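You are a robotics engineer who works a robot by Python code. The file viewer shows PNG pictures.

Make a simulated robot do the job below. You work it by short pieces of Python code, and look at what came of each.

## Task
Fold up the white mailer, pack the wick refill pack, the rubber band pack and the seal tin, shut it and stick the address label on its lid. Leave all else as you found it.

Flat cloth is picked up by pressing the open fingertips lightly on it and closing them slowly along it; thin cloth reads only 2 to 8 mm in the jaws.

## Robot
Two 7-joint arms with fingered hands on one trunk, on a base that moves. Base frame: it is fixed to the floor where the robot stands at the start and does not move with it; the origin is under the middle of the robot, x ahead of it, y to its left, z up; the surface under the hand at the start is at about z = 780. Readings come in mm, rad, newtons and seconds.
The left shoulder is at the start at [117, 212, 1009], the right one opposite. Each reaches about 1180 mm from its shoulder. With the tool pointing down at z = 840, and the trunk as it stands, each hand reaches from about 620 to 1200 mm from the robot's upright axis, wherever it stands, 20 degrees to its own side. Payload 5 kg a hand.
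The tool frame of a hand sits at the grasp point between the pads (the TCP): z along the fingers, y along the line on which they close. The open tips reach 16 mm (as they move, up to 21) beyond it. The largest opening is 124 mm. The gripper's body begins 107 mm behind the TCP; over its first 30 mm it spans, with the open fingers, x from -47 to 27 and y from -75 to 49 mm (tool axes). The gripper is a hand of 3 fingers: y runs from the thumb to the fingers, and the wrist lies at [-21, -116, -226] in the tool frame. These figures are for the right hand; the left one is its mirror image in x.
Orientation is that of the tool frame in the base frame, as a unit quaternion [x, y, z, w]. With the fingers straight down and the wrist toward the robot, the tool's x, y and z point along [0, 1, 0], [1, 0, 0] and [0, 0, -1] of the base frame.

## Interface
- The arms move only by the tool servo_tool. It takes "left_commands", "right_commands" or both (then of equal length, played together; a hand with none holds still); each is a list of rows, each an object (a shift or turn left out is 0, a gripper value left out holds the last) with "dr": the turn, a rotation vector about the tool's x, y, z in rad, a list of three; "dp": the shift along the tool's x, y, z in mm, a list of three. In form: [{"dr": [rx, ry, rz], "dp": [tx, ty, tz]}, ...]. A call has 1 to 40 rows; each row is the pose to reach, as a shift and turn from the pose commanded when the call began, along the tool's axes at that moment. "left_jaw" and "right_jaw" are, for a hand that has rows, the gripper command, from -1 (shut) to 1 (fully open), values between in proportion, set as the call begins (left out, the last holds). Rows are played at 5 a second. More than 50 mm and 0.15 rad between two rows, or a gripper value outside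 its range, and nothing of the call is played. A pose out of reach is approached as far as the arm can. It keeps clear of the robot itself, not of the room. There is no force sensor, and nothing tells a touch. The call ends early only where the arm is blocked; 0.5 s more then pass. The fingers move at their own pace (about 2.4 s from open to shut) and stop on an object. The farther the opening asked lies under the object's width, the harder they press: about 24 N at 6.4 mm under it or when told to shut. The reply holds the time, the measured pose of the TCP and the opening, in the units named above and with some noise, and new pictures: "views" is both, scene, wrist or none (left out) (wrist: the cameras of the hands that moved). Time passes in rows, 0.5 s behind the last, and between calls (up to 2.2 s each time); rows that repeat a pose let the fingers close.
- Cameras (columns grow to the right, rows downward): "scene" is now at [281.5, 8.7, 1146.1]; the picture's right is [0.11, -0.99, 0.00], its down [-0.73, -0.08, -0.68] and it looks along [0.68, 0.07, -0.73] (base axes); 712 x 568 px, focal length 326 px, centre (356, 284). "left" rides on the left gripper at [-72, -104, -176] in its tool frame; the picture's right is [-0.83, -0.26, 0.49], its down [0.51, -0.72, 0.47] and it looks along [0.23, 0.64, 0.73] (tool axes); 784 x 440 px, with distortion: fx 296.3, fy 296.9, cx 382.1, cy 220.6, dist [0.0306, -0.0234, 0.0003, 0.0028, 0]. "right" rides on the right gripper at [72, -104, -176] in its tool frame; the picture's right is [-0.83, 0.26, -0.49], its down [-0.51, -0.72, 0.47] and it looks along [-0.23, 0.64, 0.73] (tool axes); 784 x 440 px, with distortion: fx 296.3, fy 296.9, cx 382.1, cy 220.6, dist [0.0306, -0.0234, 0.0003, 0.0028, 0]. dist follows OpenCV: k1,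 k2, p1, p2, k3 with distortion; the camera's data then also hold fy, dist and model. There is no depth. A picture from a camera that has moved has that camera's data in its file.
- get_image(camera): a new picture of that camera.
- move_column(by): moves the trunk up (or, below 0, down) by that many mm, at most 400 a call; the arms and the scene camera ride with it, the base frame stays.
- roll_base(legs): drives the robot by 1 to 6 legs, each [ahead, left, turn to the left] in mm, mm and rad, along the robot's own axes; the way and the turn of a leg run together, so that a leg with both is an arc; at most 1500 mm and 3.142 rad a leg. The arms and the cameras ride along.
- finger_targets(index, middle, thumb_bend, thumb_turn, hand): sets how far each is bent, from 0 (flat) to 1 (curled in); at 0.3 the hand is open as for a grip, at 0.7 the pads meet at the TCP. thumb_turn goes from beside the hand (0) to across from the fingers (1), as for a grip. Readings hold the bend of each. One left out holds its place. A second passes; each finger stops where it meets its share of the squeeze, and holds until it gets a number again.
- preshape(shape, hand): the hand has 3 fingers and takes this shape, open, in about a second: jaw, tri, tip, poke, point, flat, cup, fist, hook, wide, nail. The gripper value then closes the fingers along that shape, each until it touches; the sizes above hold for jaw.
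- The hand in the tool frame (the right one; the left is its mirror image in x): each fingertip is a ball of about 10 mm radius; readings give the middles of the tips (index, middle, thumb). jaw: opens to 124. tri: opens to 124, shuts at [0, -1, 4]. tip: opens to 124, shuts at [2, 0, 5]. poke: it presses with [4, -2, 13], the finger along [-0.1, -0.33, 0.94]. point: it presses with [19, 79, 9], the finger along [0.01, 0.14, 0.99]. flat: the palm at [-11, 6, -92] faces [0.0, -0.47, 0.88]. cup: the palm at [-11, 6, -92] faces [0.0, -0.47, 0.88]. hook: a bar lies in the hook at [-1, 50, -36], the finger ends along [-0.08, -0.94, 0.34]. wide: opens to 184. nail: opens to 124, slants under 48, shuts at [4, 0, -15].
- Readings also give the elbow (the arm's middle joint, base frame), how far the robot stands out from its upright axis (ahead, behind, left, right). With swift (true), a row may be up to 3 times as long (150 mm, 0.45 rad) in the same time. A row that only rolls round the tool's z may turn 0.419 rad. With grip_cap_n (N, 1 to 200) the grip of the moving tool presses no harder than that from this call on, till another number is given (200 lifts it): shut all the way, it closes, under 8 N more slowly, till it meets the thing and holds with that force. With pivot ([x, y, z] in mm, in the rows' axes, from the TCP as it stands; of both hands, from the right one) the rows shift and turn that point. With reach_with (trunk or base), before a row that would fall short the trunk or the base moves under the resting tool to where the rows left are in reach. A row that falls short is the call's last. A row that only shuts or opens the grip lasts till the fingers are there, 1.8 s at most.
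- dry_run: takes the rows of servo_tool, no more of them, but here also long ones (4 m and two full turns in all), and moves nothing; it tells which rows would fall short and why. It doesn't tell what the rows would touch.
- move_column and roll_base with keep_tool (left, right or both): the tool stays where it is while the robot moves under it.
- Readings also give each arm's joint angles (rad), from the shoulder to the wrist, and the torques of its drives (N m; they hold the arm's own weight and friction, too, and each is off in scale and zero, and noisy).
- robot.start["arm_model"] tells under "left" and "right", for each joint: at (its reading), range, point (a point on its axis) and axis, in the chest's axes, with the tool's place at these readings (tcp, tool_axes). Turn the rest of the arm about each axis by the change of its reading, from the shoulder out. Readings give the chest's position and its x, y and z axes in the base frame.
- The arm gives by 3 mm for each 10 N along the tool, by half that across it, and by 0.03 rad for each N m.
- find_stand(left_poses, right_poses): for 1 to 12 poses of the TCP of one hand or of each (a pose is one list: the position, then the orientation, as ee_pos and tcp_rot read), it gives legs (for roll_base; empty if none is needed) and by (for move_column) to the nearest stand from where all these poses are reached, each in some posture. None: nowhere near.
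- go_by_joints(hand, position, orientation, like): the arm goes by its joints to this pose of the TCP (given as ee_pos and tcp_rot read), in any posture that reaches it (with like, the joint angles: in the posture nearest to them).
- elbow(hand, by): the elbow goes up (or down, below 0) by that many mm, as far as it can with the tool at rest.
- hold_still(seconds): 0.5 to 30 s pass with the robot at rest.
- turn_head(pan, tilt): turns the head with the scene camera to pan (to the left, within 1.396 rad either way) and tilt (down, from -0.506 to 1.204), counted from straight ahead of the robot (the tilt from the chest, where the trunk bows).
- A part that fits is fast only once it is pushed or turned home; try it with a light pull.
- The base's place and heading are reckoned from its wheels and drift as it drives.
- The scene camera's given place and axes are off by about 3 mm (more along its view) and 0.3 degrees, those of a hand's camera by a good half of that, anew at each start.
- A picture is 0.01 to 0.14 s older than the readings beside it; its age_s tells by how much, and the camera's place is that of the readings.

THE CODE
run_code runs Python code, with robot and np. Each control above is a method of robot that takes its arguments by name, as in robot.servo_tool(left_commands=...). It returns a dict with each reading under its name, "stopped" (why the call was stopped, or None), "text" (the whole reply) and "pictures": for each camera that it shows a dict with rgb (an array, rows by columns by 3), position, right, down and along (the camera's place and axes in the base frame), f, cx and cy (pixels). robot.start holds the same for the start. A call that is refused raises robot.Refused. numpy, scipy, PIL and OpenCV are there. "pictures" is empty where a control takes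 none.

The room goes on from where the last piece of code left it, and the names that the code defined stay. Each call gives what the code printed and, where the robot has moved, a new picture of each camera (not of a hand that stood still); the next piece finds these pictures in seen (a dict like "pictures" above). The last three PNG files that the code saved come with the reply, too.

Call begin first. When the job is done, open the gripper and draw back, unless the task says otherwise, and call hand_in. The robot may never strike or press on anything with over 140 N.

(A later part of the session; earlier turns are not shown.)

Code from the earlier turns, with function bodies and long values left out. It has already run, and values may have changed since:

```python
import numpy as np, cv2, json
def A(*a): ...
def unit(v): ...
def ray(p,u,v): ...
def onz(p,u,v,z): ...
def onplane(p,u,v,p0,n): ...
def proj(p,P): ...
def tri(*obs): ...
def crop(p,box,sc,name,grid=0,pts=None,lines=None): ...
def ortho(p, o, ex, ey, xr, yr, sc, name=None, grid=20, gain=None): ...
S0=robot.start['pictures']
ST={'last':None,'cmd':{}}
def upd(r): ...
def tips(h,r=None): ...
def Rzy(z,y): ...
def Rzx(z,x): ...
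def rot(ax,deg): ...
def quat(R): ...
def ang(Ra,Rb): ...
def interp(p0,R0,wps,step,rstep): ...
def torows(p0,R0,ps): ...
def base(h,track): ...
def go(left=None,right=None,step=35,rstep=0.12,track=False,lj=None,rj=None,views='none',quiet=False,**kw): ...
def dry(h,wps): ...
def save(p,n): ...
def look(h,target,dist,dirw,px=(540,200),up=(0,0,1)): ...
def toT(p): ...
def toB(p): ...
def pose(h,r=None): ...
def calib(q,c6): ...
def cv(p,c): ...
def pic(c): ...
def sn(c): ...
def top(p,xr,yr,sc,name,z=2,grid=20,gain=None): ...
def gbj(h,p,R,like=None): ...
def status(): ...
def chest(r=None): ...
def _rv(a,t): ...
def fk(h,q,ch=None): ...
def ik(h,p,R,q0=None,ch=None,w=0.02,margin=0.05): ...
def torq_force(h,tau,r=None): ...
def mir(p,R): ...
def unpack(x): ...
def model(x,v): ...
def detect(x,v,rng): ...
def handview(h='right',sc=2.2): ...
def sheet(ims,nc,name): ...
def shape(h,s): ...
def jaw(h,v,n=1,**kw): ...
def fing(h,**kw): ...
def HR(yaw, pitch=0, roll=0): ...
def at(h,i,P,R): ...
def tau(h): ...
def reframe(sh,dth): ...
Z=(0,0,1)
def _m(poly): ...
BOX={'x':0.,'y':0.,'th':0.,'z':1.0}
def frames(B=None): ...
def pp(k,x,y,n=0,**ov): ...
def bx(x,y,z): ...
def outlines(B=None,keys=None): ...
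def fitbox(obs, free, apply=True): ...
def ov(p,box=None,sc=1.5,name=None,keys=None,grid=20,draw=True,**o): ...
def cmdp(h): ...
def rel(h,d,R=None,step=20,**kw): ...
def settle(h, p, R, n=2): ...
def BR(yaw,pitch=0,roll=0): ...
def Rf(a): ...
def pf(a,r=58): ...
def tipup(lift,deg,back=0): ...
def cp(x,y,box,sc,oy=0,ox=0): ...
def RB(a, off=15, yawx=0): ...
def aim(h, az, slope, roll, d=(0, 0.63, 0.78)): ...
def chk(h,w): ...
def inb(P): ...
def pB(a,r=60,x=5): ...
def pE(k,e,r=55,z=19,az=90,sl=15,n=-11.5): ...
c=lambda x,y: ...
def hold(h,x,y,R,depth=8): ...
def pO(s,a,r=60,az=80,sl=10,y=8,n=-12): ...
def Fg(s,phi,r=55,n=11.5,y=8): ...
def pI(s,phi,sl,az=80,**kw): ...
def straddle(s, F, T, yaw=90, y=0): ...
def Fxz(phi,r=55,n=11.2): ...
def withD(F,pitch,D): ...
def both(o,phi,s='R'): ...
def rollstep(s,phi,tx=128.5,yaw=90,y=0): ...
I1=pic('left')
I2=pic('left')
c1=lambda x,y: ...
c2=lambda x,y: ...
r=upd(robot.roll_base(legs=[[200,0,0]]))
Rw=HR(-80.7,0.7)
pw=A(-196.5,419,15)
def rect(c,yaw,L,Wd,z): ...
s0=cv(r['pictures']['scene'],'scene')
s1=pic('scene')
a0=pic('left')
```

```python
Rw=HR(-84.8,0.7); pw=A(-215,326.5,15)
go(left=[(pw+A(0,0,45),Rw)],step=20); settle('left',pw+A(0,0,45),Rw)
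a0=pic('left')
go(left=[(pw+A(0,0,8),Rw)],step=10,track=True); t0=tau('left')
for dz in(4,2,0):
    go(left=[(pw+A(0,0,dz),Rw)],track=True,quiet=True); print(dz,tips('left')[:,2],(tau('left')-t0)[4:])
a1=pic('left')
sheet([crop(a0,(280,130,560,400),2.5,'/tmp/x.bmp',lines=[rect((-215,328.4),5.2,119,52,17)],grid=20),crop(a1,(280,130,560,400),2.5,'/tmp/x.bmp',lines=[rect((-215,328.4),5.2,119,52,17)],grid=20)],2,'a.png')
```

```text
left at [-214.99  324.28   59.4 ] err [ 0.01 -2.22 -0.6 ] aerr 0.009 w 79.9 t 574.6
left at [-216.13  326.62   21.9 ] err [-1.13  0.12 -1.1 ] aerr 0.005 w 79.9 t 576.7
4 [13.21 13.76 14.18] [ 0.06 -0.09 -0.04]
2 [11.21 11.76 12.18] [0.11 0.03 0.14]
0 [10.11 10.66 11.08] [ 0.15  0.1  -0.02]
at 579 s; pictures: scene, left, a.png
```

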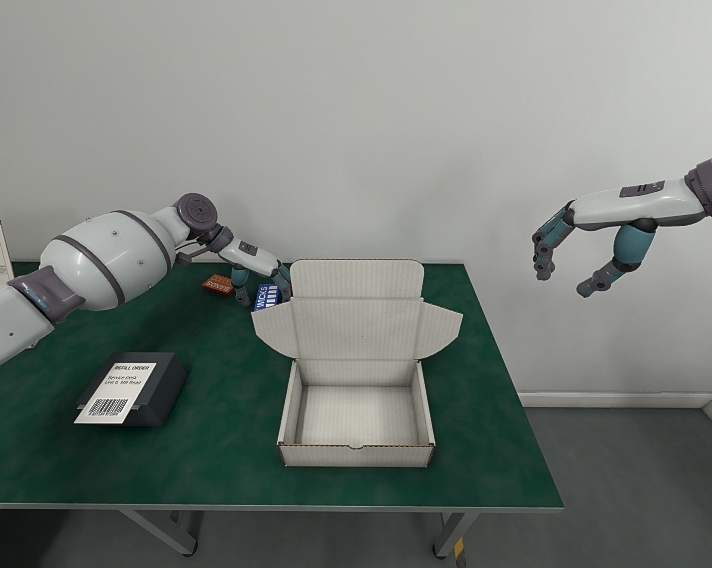

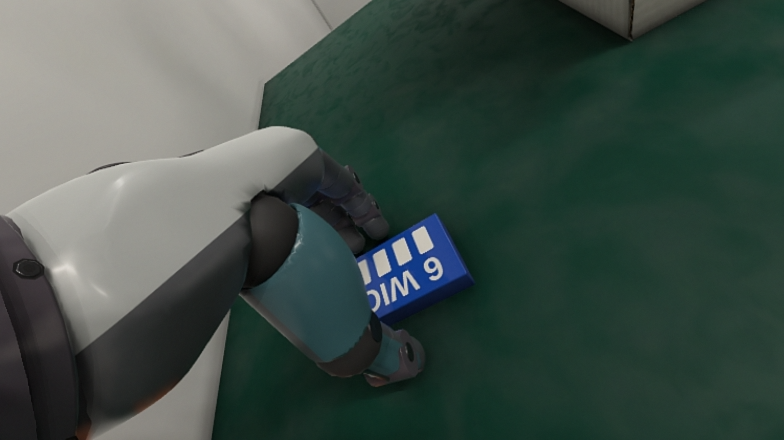

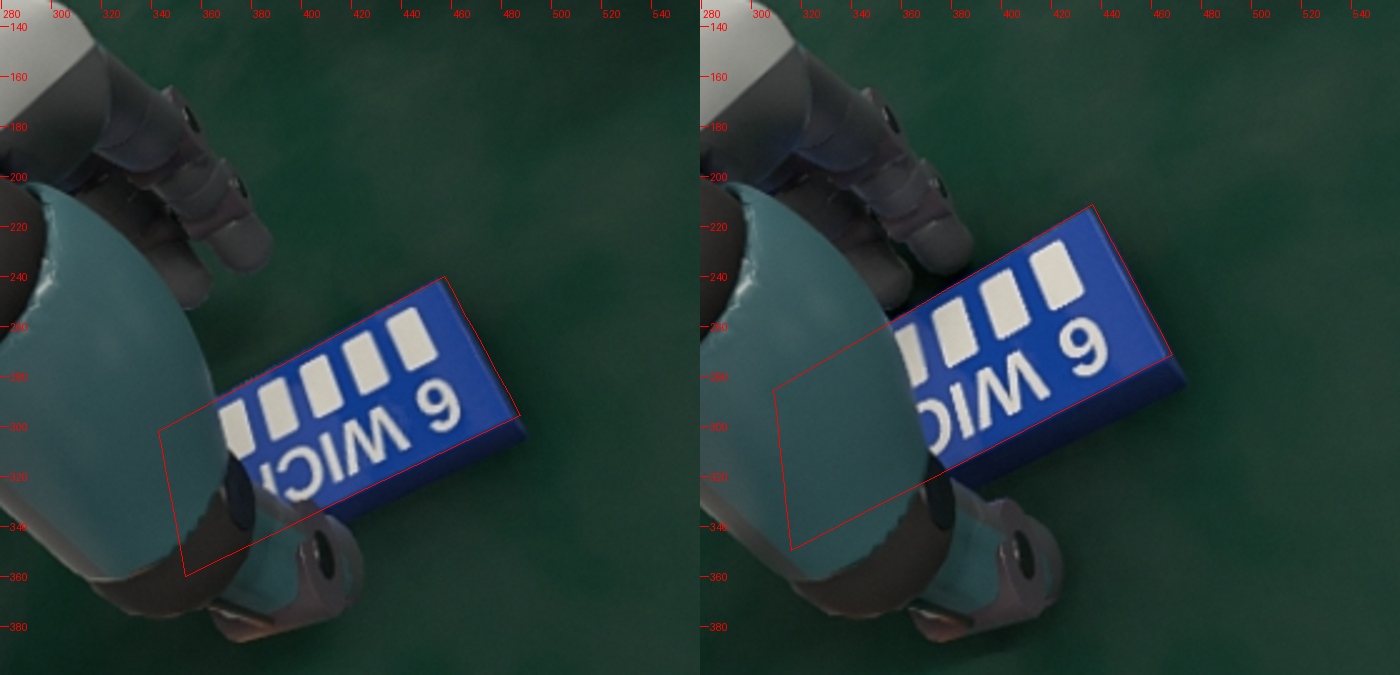

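```python
r=jaw('left',-1,7,grip_cap_n=12); print(r['left_gripper_width'],r['left_fingertips'])
zg=pose('left')[0][2]
rel('left',(0,0,30),step=8); a0=pic('left')
go(left=[(A(-300,300,150),HR(-80,0.7)),(A(-310,260,170),HR(-80,0.7))],step=25)
r=upd(robot.roll_base(legs=[[-200,0,0]])); ST['cmd'].clear(); print(r['stopped'],r['robot x, y, heading'],r['left_gripper_width']); status()
a1=pic('scene'); a2=pic('left')
sheet([ov(a1,(260,190,460,390),3.5),ov(a2,(330,0,784,400),1.75)],2,'a.png')
```

```text
44.6 [[-8.8, 29.5, 4.3], [16.0, 29.3, 4.8], [0.1, -37.1, 3.3]]
left at [-215.86  325.12   45.  ] err [-0.86 -1.38  0.  ] aerr 0.005 w 44.6 t 582.8
left at [-310.92  262.49  169.2 ] err [-0.92  2.49 -0.8 ] aerr 0.007 w 44.6 t 585.0
None [-82.4, 63.4, -0.377] 44.7
left [-309.88   65.22  171.3 ] jaw [0.58, 0.58, 0.56, 1.0] q [1.724, 0.981, -1.061, 1.494, 1.883, -1.363, -0.969] elbow [-583.41 -346.29  326.6 ]
  tips [[-279.3, 61.6, 167.2], [-284.1, 85.3, 166.9], [-347.1, 59.0, 168.0]]
right [331.86 -79.59 256.1 ] jaw [0.58, 0.58, 0.59, 1.0] q [1.281, 1.319, -0.52, 2.087, 1.684, -1.155, -0.215] elbow [ 682.6  -504.88  338.6 ]
  tips [[304.9, -68.1, 252.3], [318.8, -49.3, 253.8], [353.0, -98.3, 249.2]]
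at 587 s; pictures: scene, right, left, a.png
```

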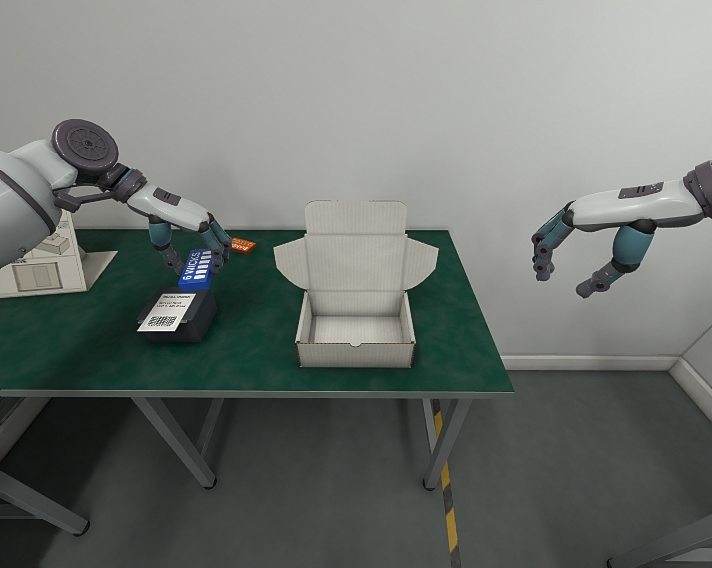

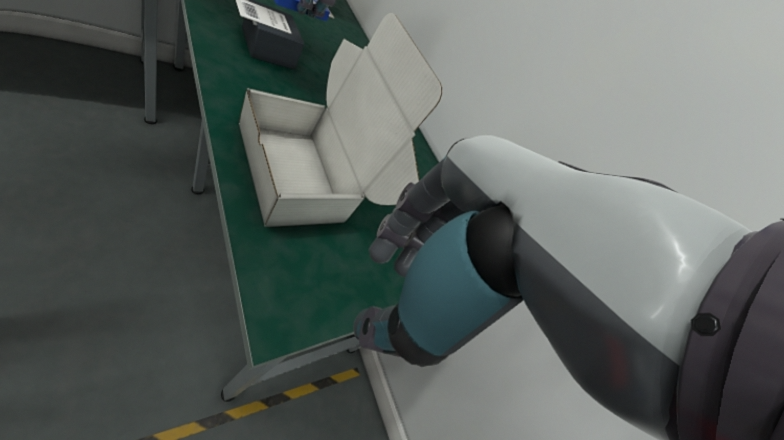

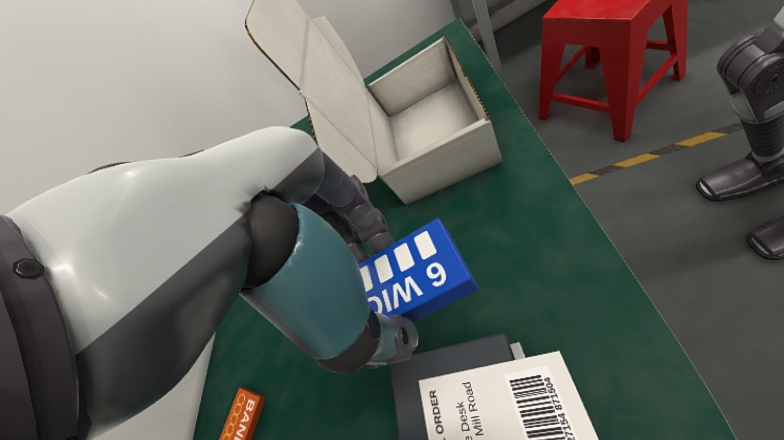

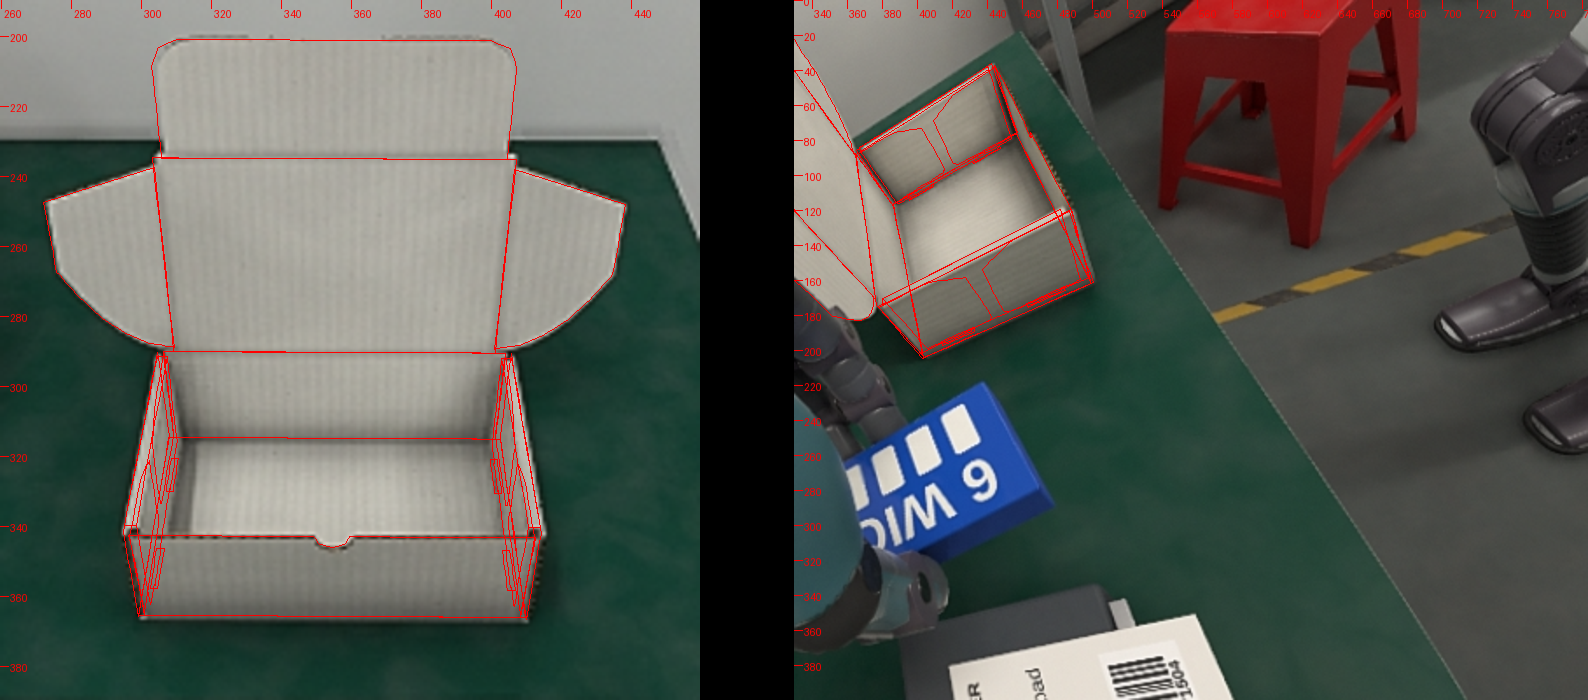

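```python
Rw=BR(-85,0.7)
go(left=[(A(-260,-10,170),Rw),(bx(-38,-15,140),Rw),(bx(-38,2,115),Rw)],step=25); settle('left',bx(-38,2,115),Rw)
a2=pic('right'); a0=pic('left')
go(left=[(bx(-38,2,30),Rw,12)],track=True); t0=tau('left')
for z in(22,19,17):
    go(left=[(bx(-38,2,z),Rw)],track=True,quiet=True,step=4); print(z,pose('left')[0],(tau('left')-t0)[4:])
```

```text
left at [-26.79  20.33 113.1 ] err [ 1.21 -1.67 -1.9 ] aerr 0.004 w 44.6 t 590.9
left at [-27.45  22.    31.3 ] err [0.55 0.   1.3 ] aerr 0.010 w 44.4 t 594.2
22 [-28.36  21.86  22.4 ] [-0.01 -0.09  0.09]
19 [-27.43  22.23  20.4 ] [-0.05  0.   -0.03]
17 [-26.14  23.05  18.2 ] [-0.04 -0.13  0.08]
at 597 s; pictures: scene, left
```

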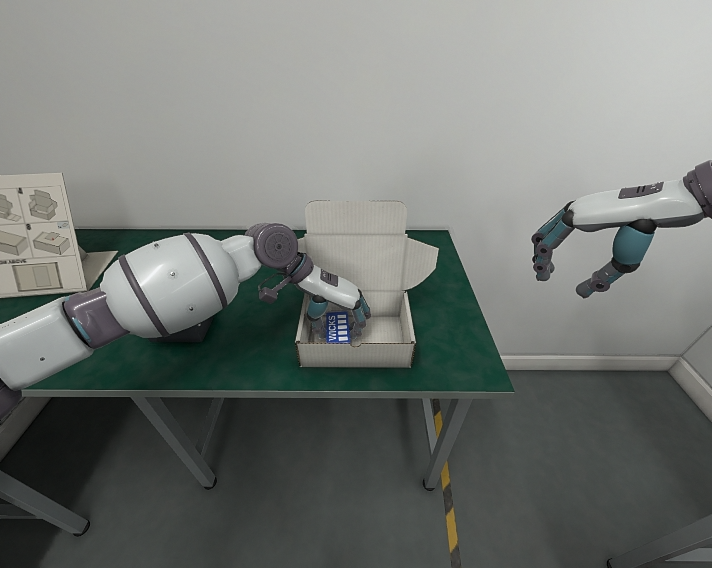

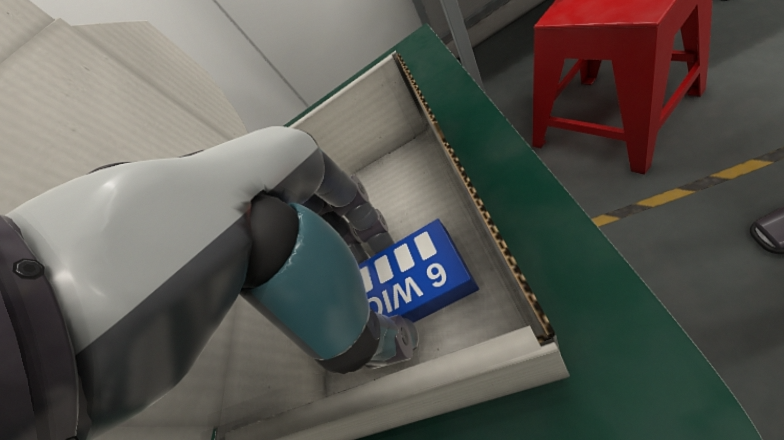

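```python
go(left=[(bx(-38,2,15),Rw)],track=True,step=4); print((tau('left')-t0)[4:])
jaw('left',0.0,4,grip_cap_n=200)
rel('left',(0,0,20),step=8); rel('left',(0,-8,100),step=25)
go(left=[(A(-270,-10,180),HR(-60,0))],right=[(bx(150,-30,190),BR(80))],rj=-0.9,step=30)
a0=pic('right'); a1=pic('scene')
sheet([top(a1,(-130,150),(-80,120),2.5,None,z=18,grid=20),top(a0,(-130,150),(-80,120),2.5,None,z=18,grid=20)],2,'a.png')
print(ST['last']['right_fingertips'])
```

```text
left at [-25.81  22.76  17.7 ] err [2.19 0.76 2.7 ] aerr 0.012 w 44.4 t 597.4
[-0.36 -0.4   0.06]
left at [-26.17  24.22  35.4 ] err [1.83 2.22 0.4 ] aerr 0.009 w 62.0 t 600.5
left at [-27.1   16.23 137.  ] err [0.9  2.23 2.  ] aerr 0.011 w 62.0 t 601.9
left at [-270.61  -10.67  179.4 ] err [-0.61 -0.67 -0.6 ] aerr 0.006 w 62.0 t 604.3
right at [161.89  -8.9  190.3 ] err [1.89 1.1  0.3 ] aerr 0.005 w 6.5 t 604.3
[[8.3, 13.8, 5.2], [-14.6, 13.1, 4.9], [-0.2, -14.5, 4.4]]
at 604 s; pictures: scene, right, left, a.png
```

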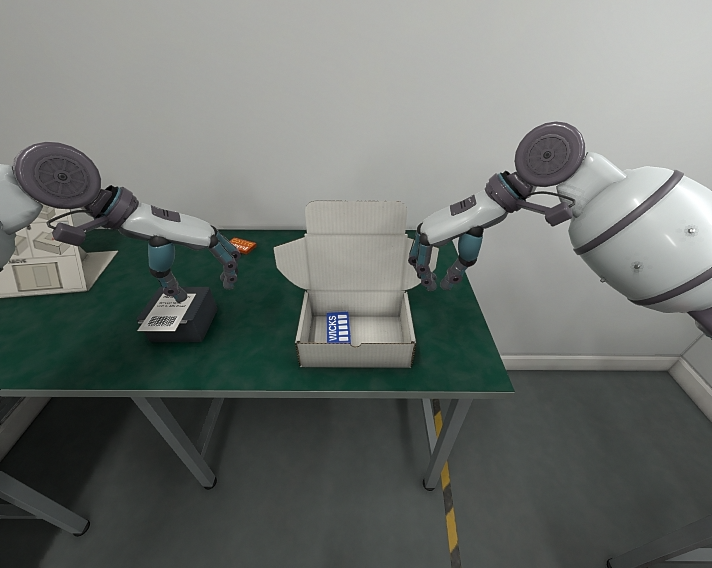

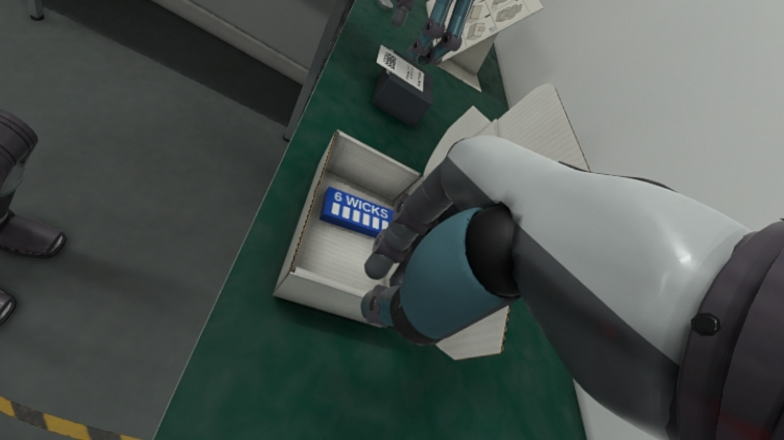

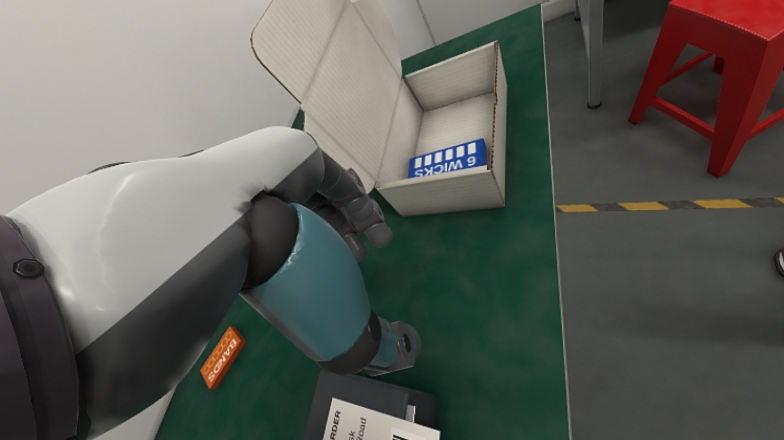

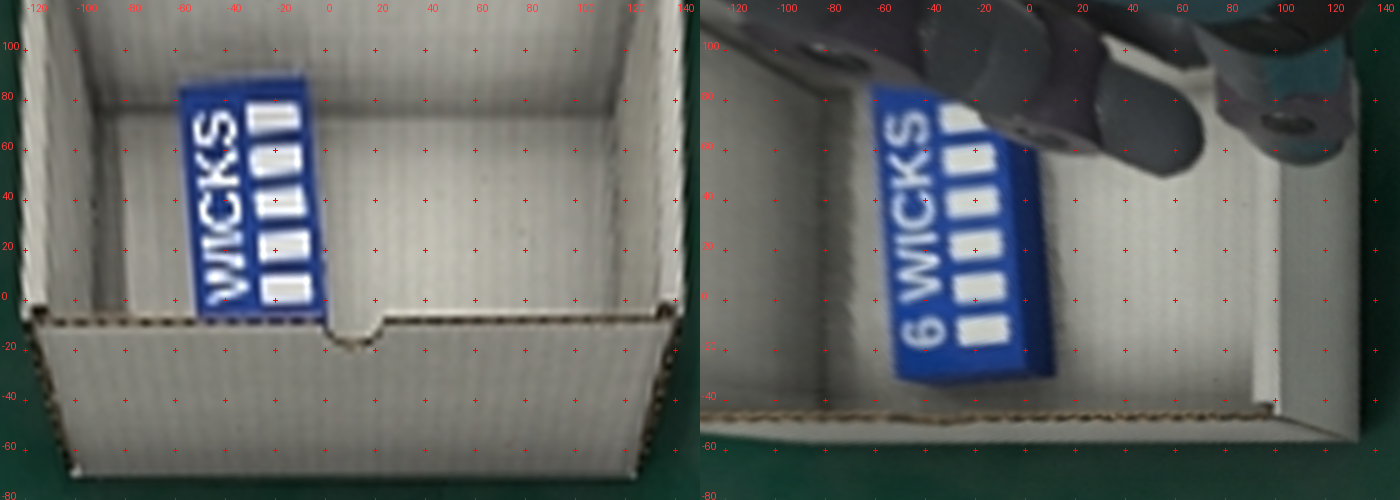

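```python
Rn=BR(88,0)
go(right=[(bx(25,-5,130),Rn),(bx(22,2,40),Rn)],step=25); settle('right',bx(22,2,40),Rn)
go(right=[(bx(20,2,19.5),Rn),(bx(-16,2,19.5),Rn,4),(bx(0,2,22),Rn)],track=True,step=8)
go(right=[(bx(10,-10,130),Rn),(bx(170,-50,190),BR(75))],step=25)
a0=pic('right')
Rb=HR(-23,0.7); pb=A(-357,396,14)-Rb@A(3,0,0)
w=[(A(-350,200,150),HR(-40,0)),(pb+A(0,0,55),Rb),(pb,Rb)]
chk('left',w)
top(a0,(-130,150),(-80,120),2.5,'a.png',z=18,grid=20)
```

```text
right at [30.33 19.95 39.8 ] err [-1.67 -2.05 -0.2 ] aerr 0.007 w 6.4 t 606.8
right at [ 9.1  22.55 22.5 ] err [-0.9   0.55  0.5 ] aerr 0.005 w 6.4 t 611.4
right at [180.65 -28.7  190.8 ] err [0.65 1.3  0.8 ] aerr 0.007 w 6.4 t 614.5
[ 1.78  0.87 -1.11  1.26  1.56 -1.1  -0.42] e 0.0 0.0 elb [-547. -302.  326.] wr [-441.  125.  375.] cam [-362.   74.  326.] tips [[-317.0, 225.0, 144.0], [-336.0, 241.0, 145.0], [-377.0, 168.0, 146.0]]
[ 1.92  0.29 -1.09  0.16  1.53 -0.89 -0.71] e 18.1 0.04 elb [-312. -161.  351.] wr [-412.  267.  292.] cam [-329.  269.  244.] tips [[-331.0, 429.0, 64.0], [-353.0, 438.0, 64.0], [-371.0, 356.0, 64.0]]
[ 1.86  0.29 -1.07  0.16  1.54 -0.82 -0.74] e 24.2 0.06 elb [-310. -165.  323.] wr [-409.  258.  238.] cam [-329.  269.  189.] tips [[-331.0, 429.0, 9.0], [-353.0, 438.0, 9.0], [-371.0, 356.0, 9.0]]
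left hand would fall short: row 2, 3 (row 2: the arm is stretched; short by 32.0 mm and 0.035 rad; the last pose is in reach with the trunk moved by -150.0 mm; with reach_with the robot looks for a place from which the rows are in reach)
at 614 s; pictures: scene, right, a.png
```

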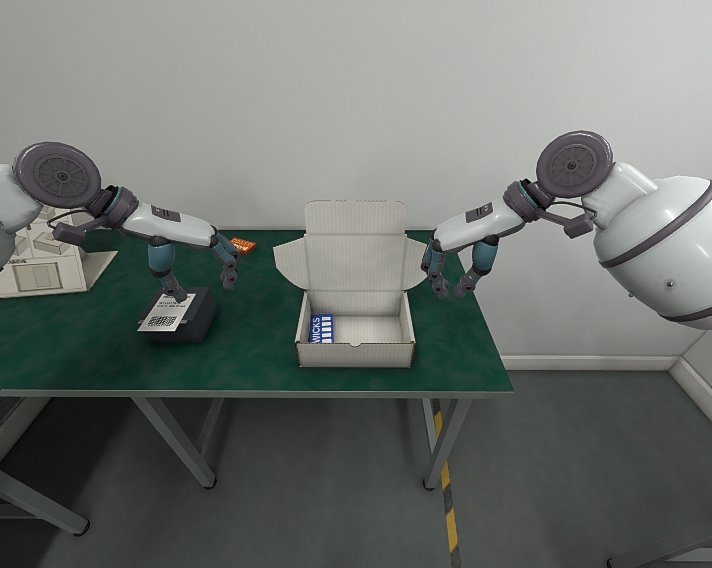

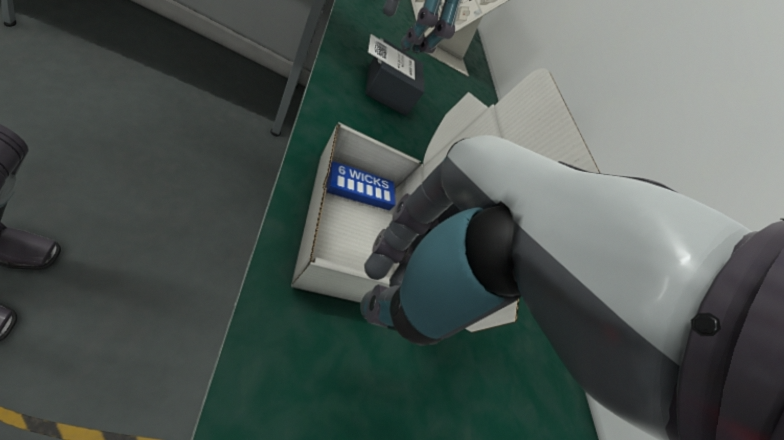

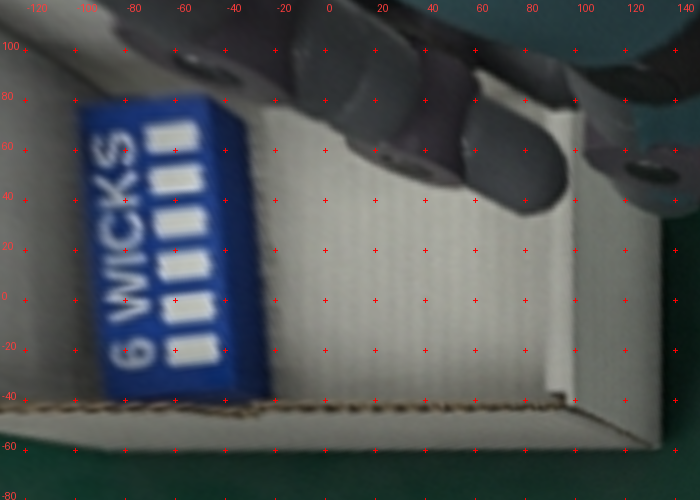

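```python
a1=pic('scene'); a2=pic('left')
sheet([top(a1,(-130,30),(-80,120),3.5,None,z=18,grid=20),top(a0,(-130,30),(-80,120),3.5,None,z=18,grid=20),ov(a1,(280,280,430,380),4.5,keys=['base','F','oL','oR','iL','iR'])],3,'a.png')
```

```text
at 614 s; pictures: none, as the robot has not moved
```

View /workdir/runs/start0/a.png

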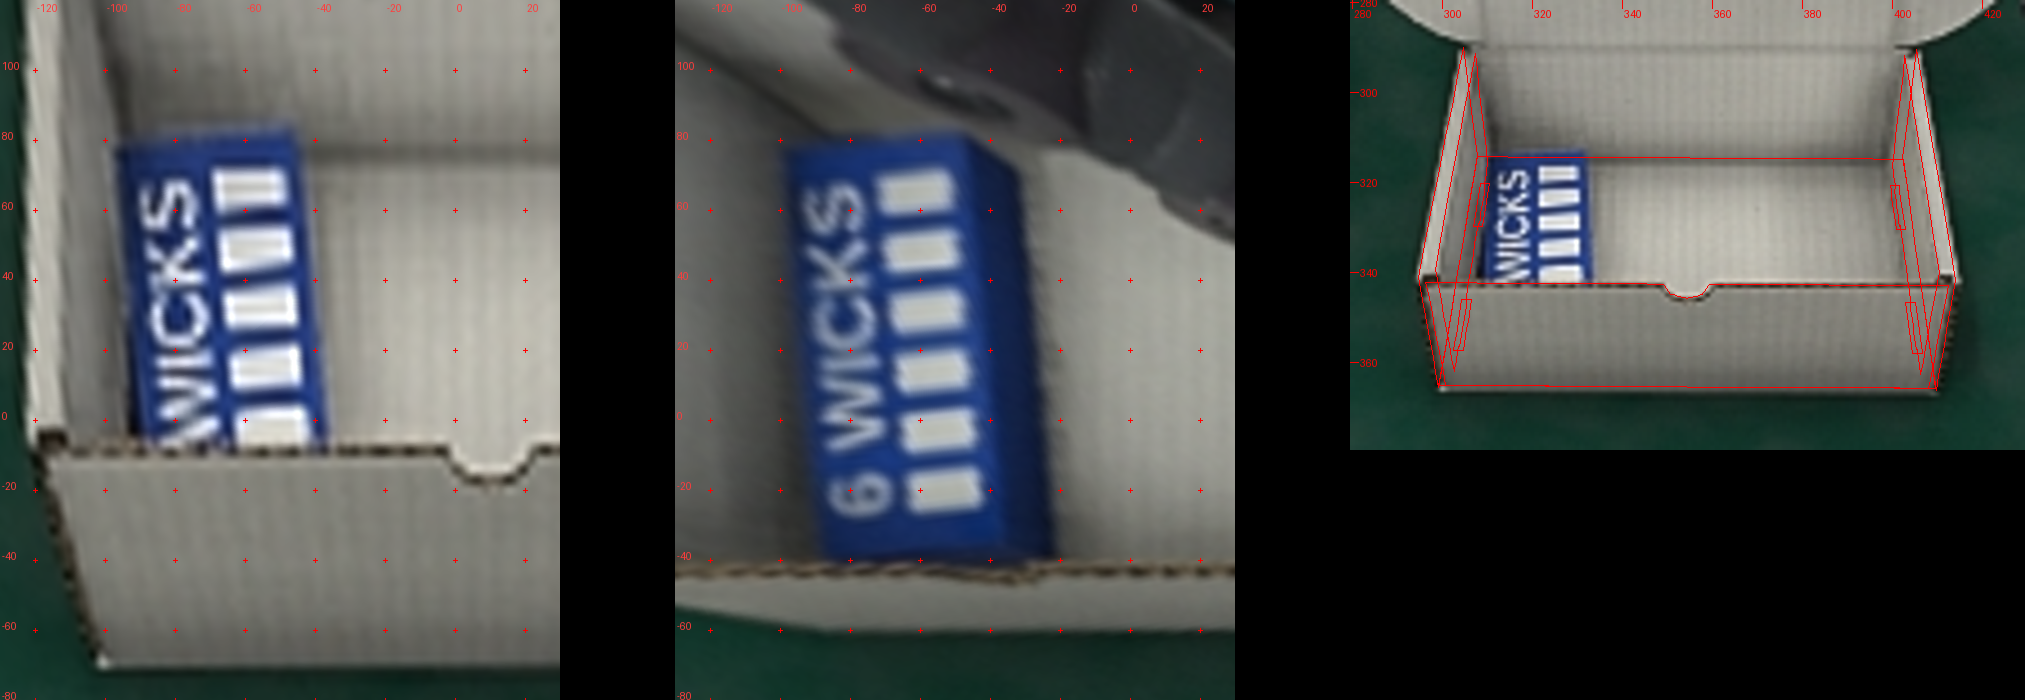

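```python
Rn=BR(0,0.5)
go(left=[(bx(-72,-15,150),Rn)],lj=-0.3,step=30)
go(left=[(bx(-72,-3,50),Rn)],step=20); settle('left',bx(-72,-3,50),Rn); t0=tau('left')
for z in(42,39,37,35,33,31,29):
    go(left=[(bx(-72,-3,z),Rn)],track=True,quiet=True,step=5); d=(tau('left')-t0)[4:]; print(z,tips('left')[:,2],d)
    if np.linalg.norm(d[:2])>0.4: break
a0=pic('right')
rel('left',(15,4,0),step=3); a1=pic('right'); print(tau('left')-t0)
rel('left',(0,0,12),step=4); rel('left',(0,-10,110),step=25)
go(left=[(A(-280,0,180),HR(-40,0))],lj=0.25,step=30)
a2=pic('right');a3=pic('scene')
sheet([top(a,(-130,30),(-80,120),3,None,z=20,grid=20) for a in(a0,a1,a2,a3)],4,'a.png')
```

```text
left at [-60.48   4.36 150.1 ] err [ 1.52 -0.64  0.1 ] aerr 0.004 w 40.3 t 617.4
left at [-62.49  17.11  48.1 ] err [-0.49  0.11 -1.9 ] aerr 0.005 w 40.3 t 619.1
42 [37.37 36.67 37.93] [-0.18  0.07 -0.02]
39 [34.97 34.27 35.53] [ 0.02  0.03 -0.14]
37 [32.37 31.67 32.93] [ 0.03 -0.15 -0.19]
35 [33.37 32.67 33.93] [ 0.3   0.09 -0.08]
33 [31.65 30.91 32.56] [ 0.43 -0.08 -0.07]
left at [-49.    22.96  36.6 ] err [-2.    1.96  3.6 ] aerr 0.007 w 42.3 t 625.1
[-1.02 -0.34 -2.07 -0.45  0.22  0.12  0.05]
left at [-49.77  22.45  46.8 ] err [-2.77  1.45  1.8 ] aerr 0.008 w 41.9 t 626.3
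left at [-47.87  10.83 154.9 ] err [-0.87 -0.17 -0.1 ] aerr 0.008 w 41.9 t 627.8
left at [-281.94    1.42  181.  ] err [-1.94  1.42  1.  ] aerr 0.009 w 77.0 t 629.8
at 630 s; pictures: scene, left, a.png
```

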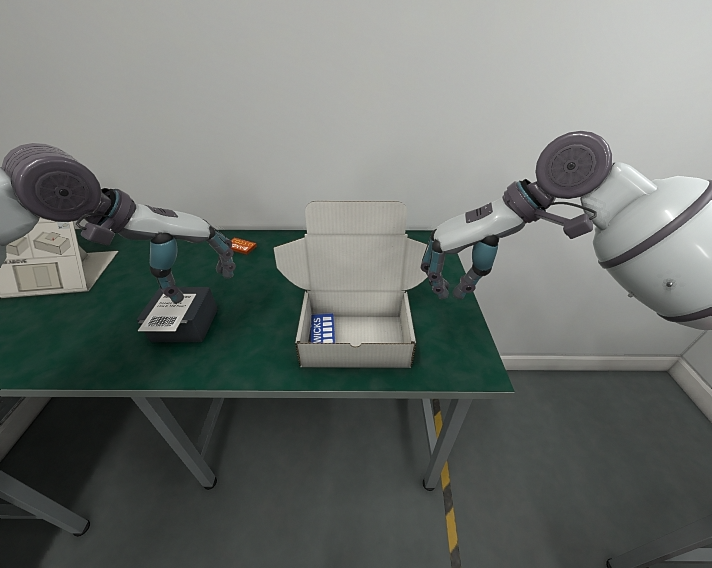

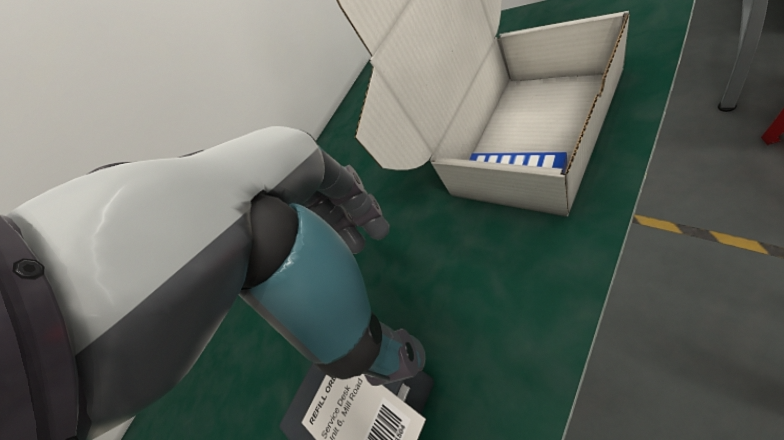

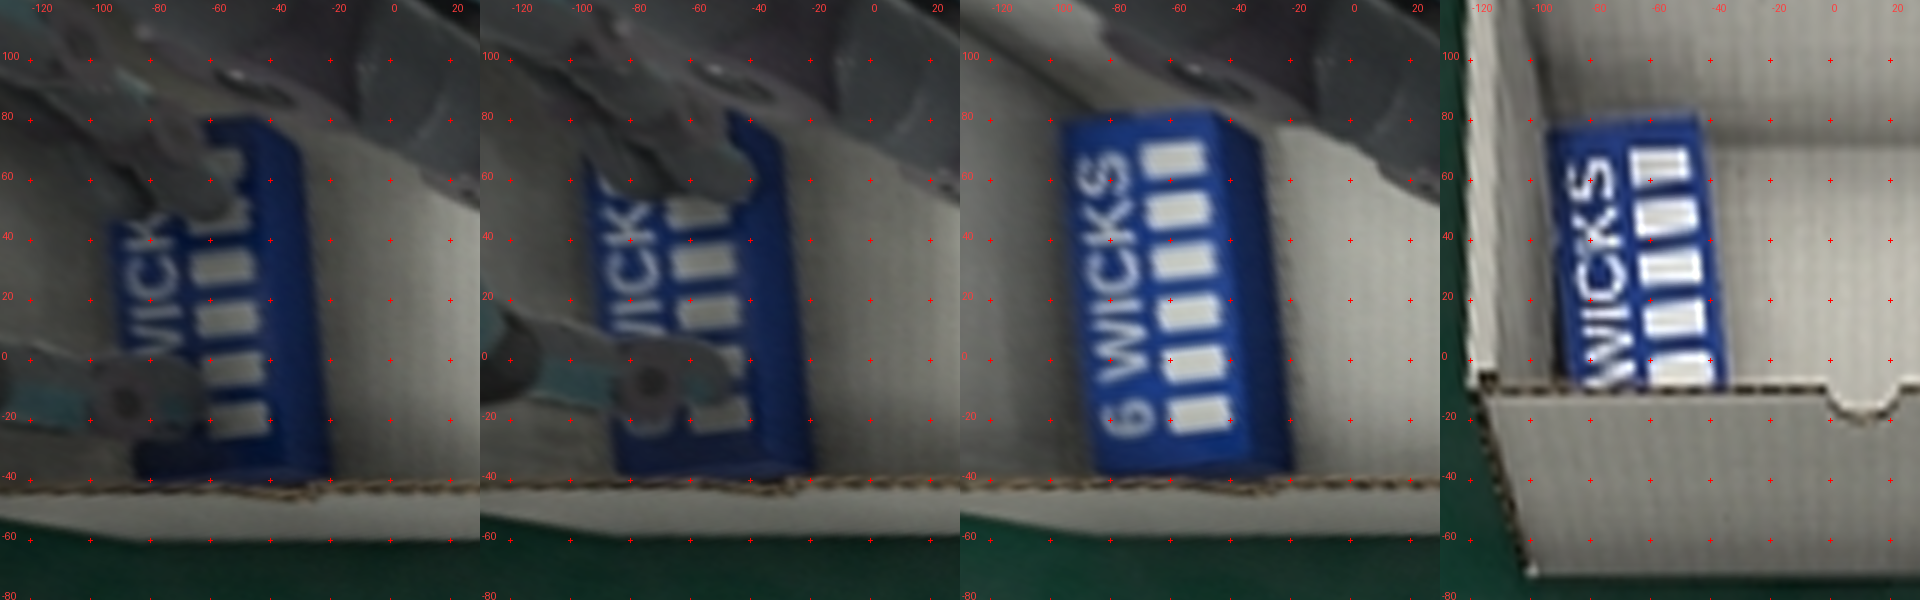

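```python
import inspect
status()
print(BOX)
p=pic('scene')
from PIL import Image
Image.fromarray(p['rgb']).resize((1424,1136),Image.LANCZOS).save('s100.png')
```

```text
left [-281.94    1.42  181.  ] jaw [0.45, 0.45, 0.46, 0.99] q [1.676, 1.187, -1.084, 1.951, 1.452, -1.063, 0.014] elbow [-635.13 -425.59  344.4 ]
  tips [[-243.8, 32.3, 175.7], [-262.3, 48.9, 176.4], [-314.4, -36.3, 177.0]]
right [180.48 -29.63 189.8 ] jaw [0.68, 0.68, 0.68, 1.0] q [1.464, 0.869, -0.735, 1.911, 1.581, -1.414, -0.459] elbow [ 572.71 -343.11  243.3 ]
  tips [[165.0, -34.2, 184.6], [171.5, -12.2, 184.9], [194.6, -33.1, 185.4]]
{'x': np.float64(10.0), 'y': np.float64(20.0), 'th': np.float64(0.0), 'z': 1.0, 'F': 88, 'B': 88, 'lid': 0, 'tuck': 0.0, 'eFR': 90, 'eBR': 90, 'dR': 0.0, 'oR': 90, 'sR': 90, 'iR': 90, 'eFL': 90, 'eBL': 90, 'dL': 0.0, 'oL': 90, 'sL': 90, 'iL': 90}
at 630 s; pictures: s100.png
```

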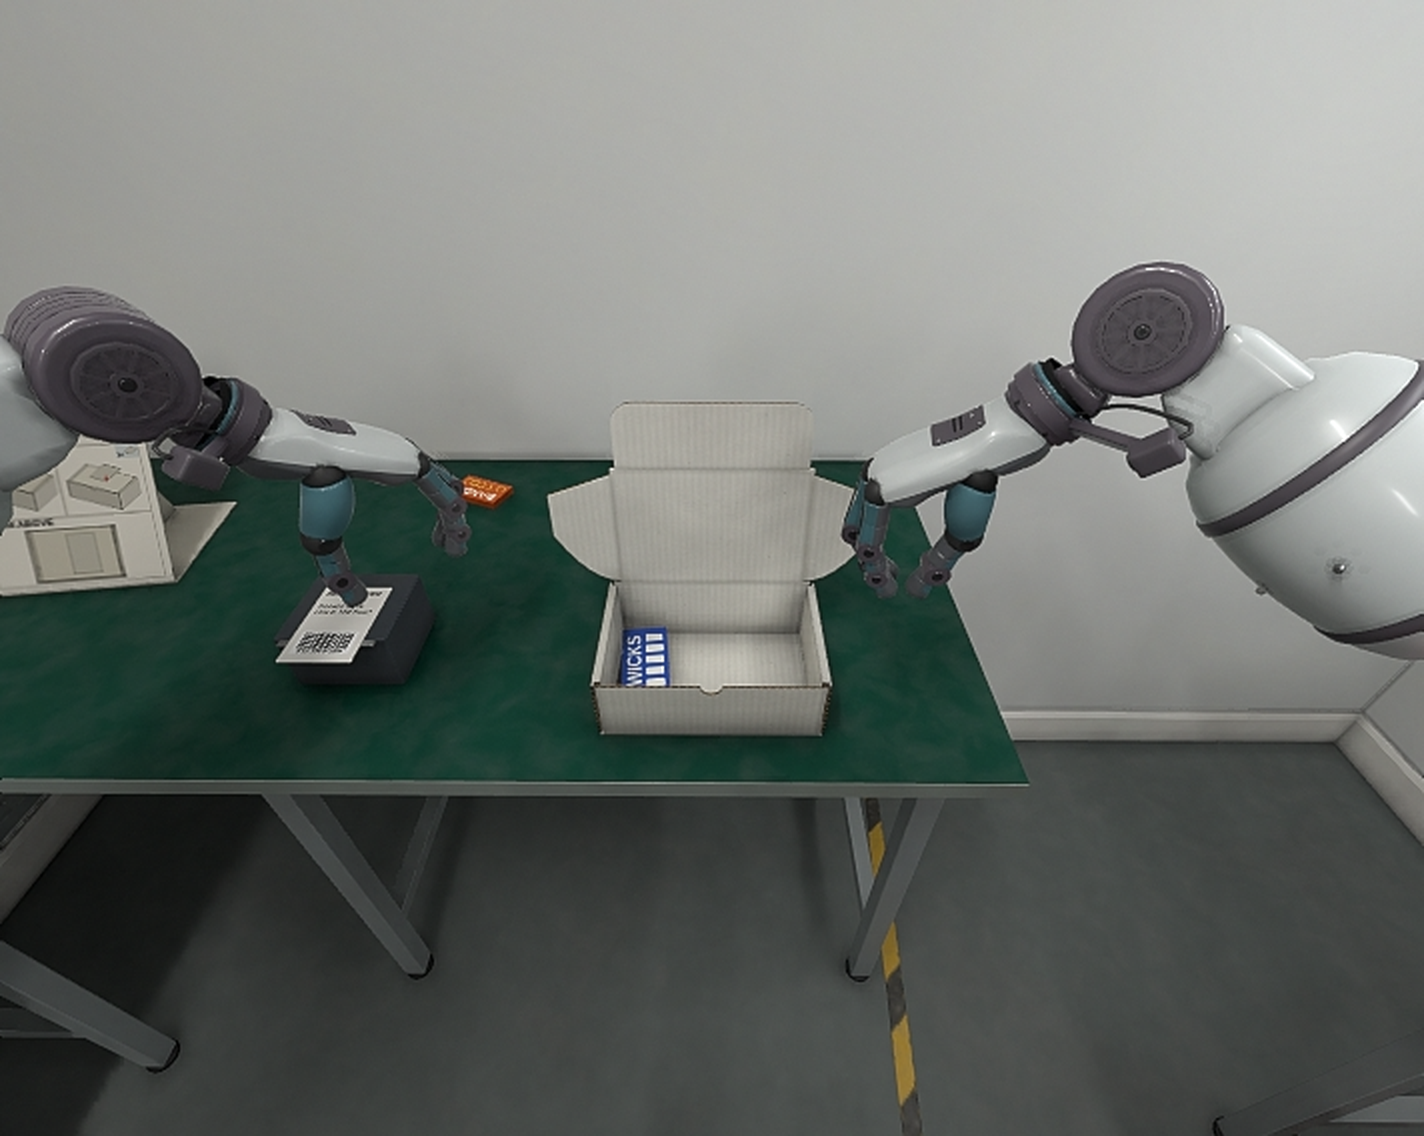

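```python
R=HR(-10,0)
print(dry('left',[(np.array([-170,10,181.]),R),(np.array([-62,20,150.]),R),(np.array([-62,20,30.]),R)]))
go(left=[(np.array([-170,0,181.]),R),(np.array([-62,20,150.]),R)],lj=-0.6)
go(left=[(np.array([-62,20,50.]),R)],step=25)
settle('left',np.array([-62,20,50.]),R)
print(tips('left'), tau('left'))
for z in [40,36,33,30]:
    go(left=[(np.array([-62,20,z*1.]),R)],quiet=True)
    print(z, pose('left')[0].round(1), np.round(tips('left'),1).tolist(), np.round(tau('left'),2))
```

```text
every row is in reach
left fingertips at the last pose, as now bent (base frame): [[651.0, -168.0, 807.0], [664.0, -147.0, 807.0], [572.0, -110.0, 808.0]]
left at [-61.18  19.24 149.5 ] err [ 0.82 -0.76 -0.5 ] aerr 0.007 w 24.8 t 632.1
left at [-60.82  21.31  49.4 ] err [ 1.18  1.31 -0.6 ] aerr 0.003 w 24.8 t 633.3
[[-51.54  40.33  44.38]
 [-74.34  44.62  44.73]
 [-66.44  -2.54  46.07]] [38.4   5.99 17.94  4.57 -0.99  0.65  0.34]
40 [-60.8  21.1  38.9] [[-49.4, 41.2, 34.7], [-72.2, 45.6, 34.9], [-64.5, -1.6, 36.2]] [38.49  5.67 18.23  5.8  -1.07  0.67  0.41]
36 [-61.9  18.1  36.5] [[-50.5, 38.2, 32.3], [-73.3, 42.6, 32.5], [-65.5, -4.6, 33.8]] [38.05  6.21 18.52  6.58 -0.9   0.68  0.19]
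33 [-62.6  21.9  34.7] [[-51.1, 41.9, 30.0], [-73.9, 46.4, 30.6], [-66.2, -0.8, 32.0]] [34.95  5.54 15.76  5.07 -1.03  0.21  0.35]
30 [-61.1  19.7  35.6] [[-50.5, 40.2, 30.8], [-72.5, 44.2, 31.8], [-66.2, -1.3, 32.6]] [29.23  5.65 11.6   4.32 -0.06 -0.12  0.07]
at 637 s; pictures: scene, left
```

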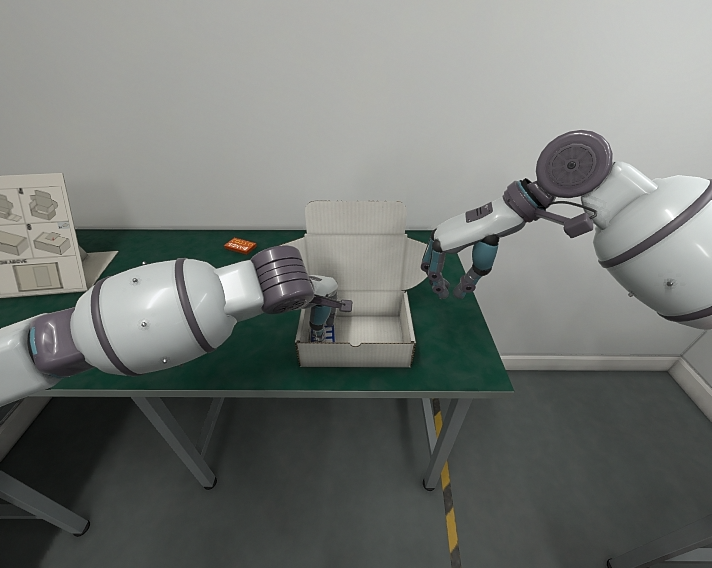

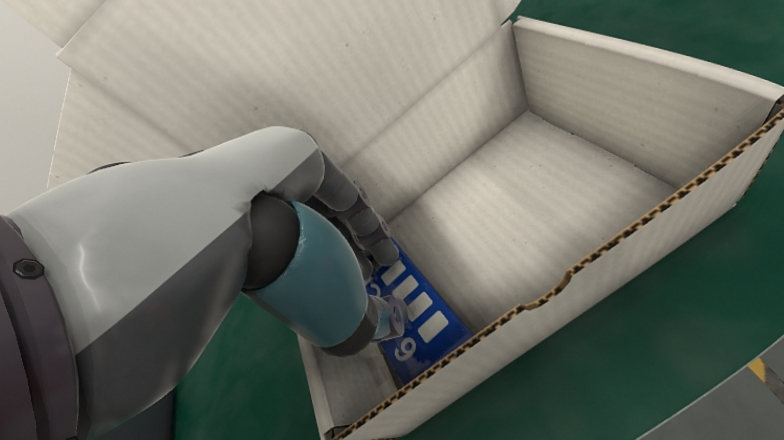

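```python
p0=pic('left')
go(left=[(np.array([-50,20,30.]),R)],step=2)
print(np.round(tips('left'),1).tolist(), np.round(tau('left'),2))
p1=pic('left')
def hsvblue(p):
    a=p['rgb'].astype(int); return (a[...,2]>a[...,0]+35)&(a[...,2]>a[...,1]+25)
t0=top(p0,(-130,140),(-80,120),3,'t0.png',z=21)
t1=top(p1,(-130,140),(-80,120),3,'t1.png',z=21)
```

```text
left at [-52.87  21.33  36.1 ] err [-2.87  1.33  6.1 ] aerr 0.009 w 26.1 t 639.0
[[-40.4, 41.8, 31.5], [-64.2, 45.8, 32.0], [-59.0, -2.3, 33.4]] [23.    2.89  7.36  4.34  1.26  0.46  0.48]
at 639 s; pictures: scene, left, t0.png, t1.png
```

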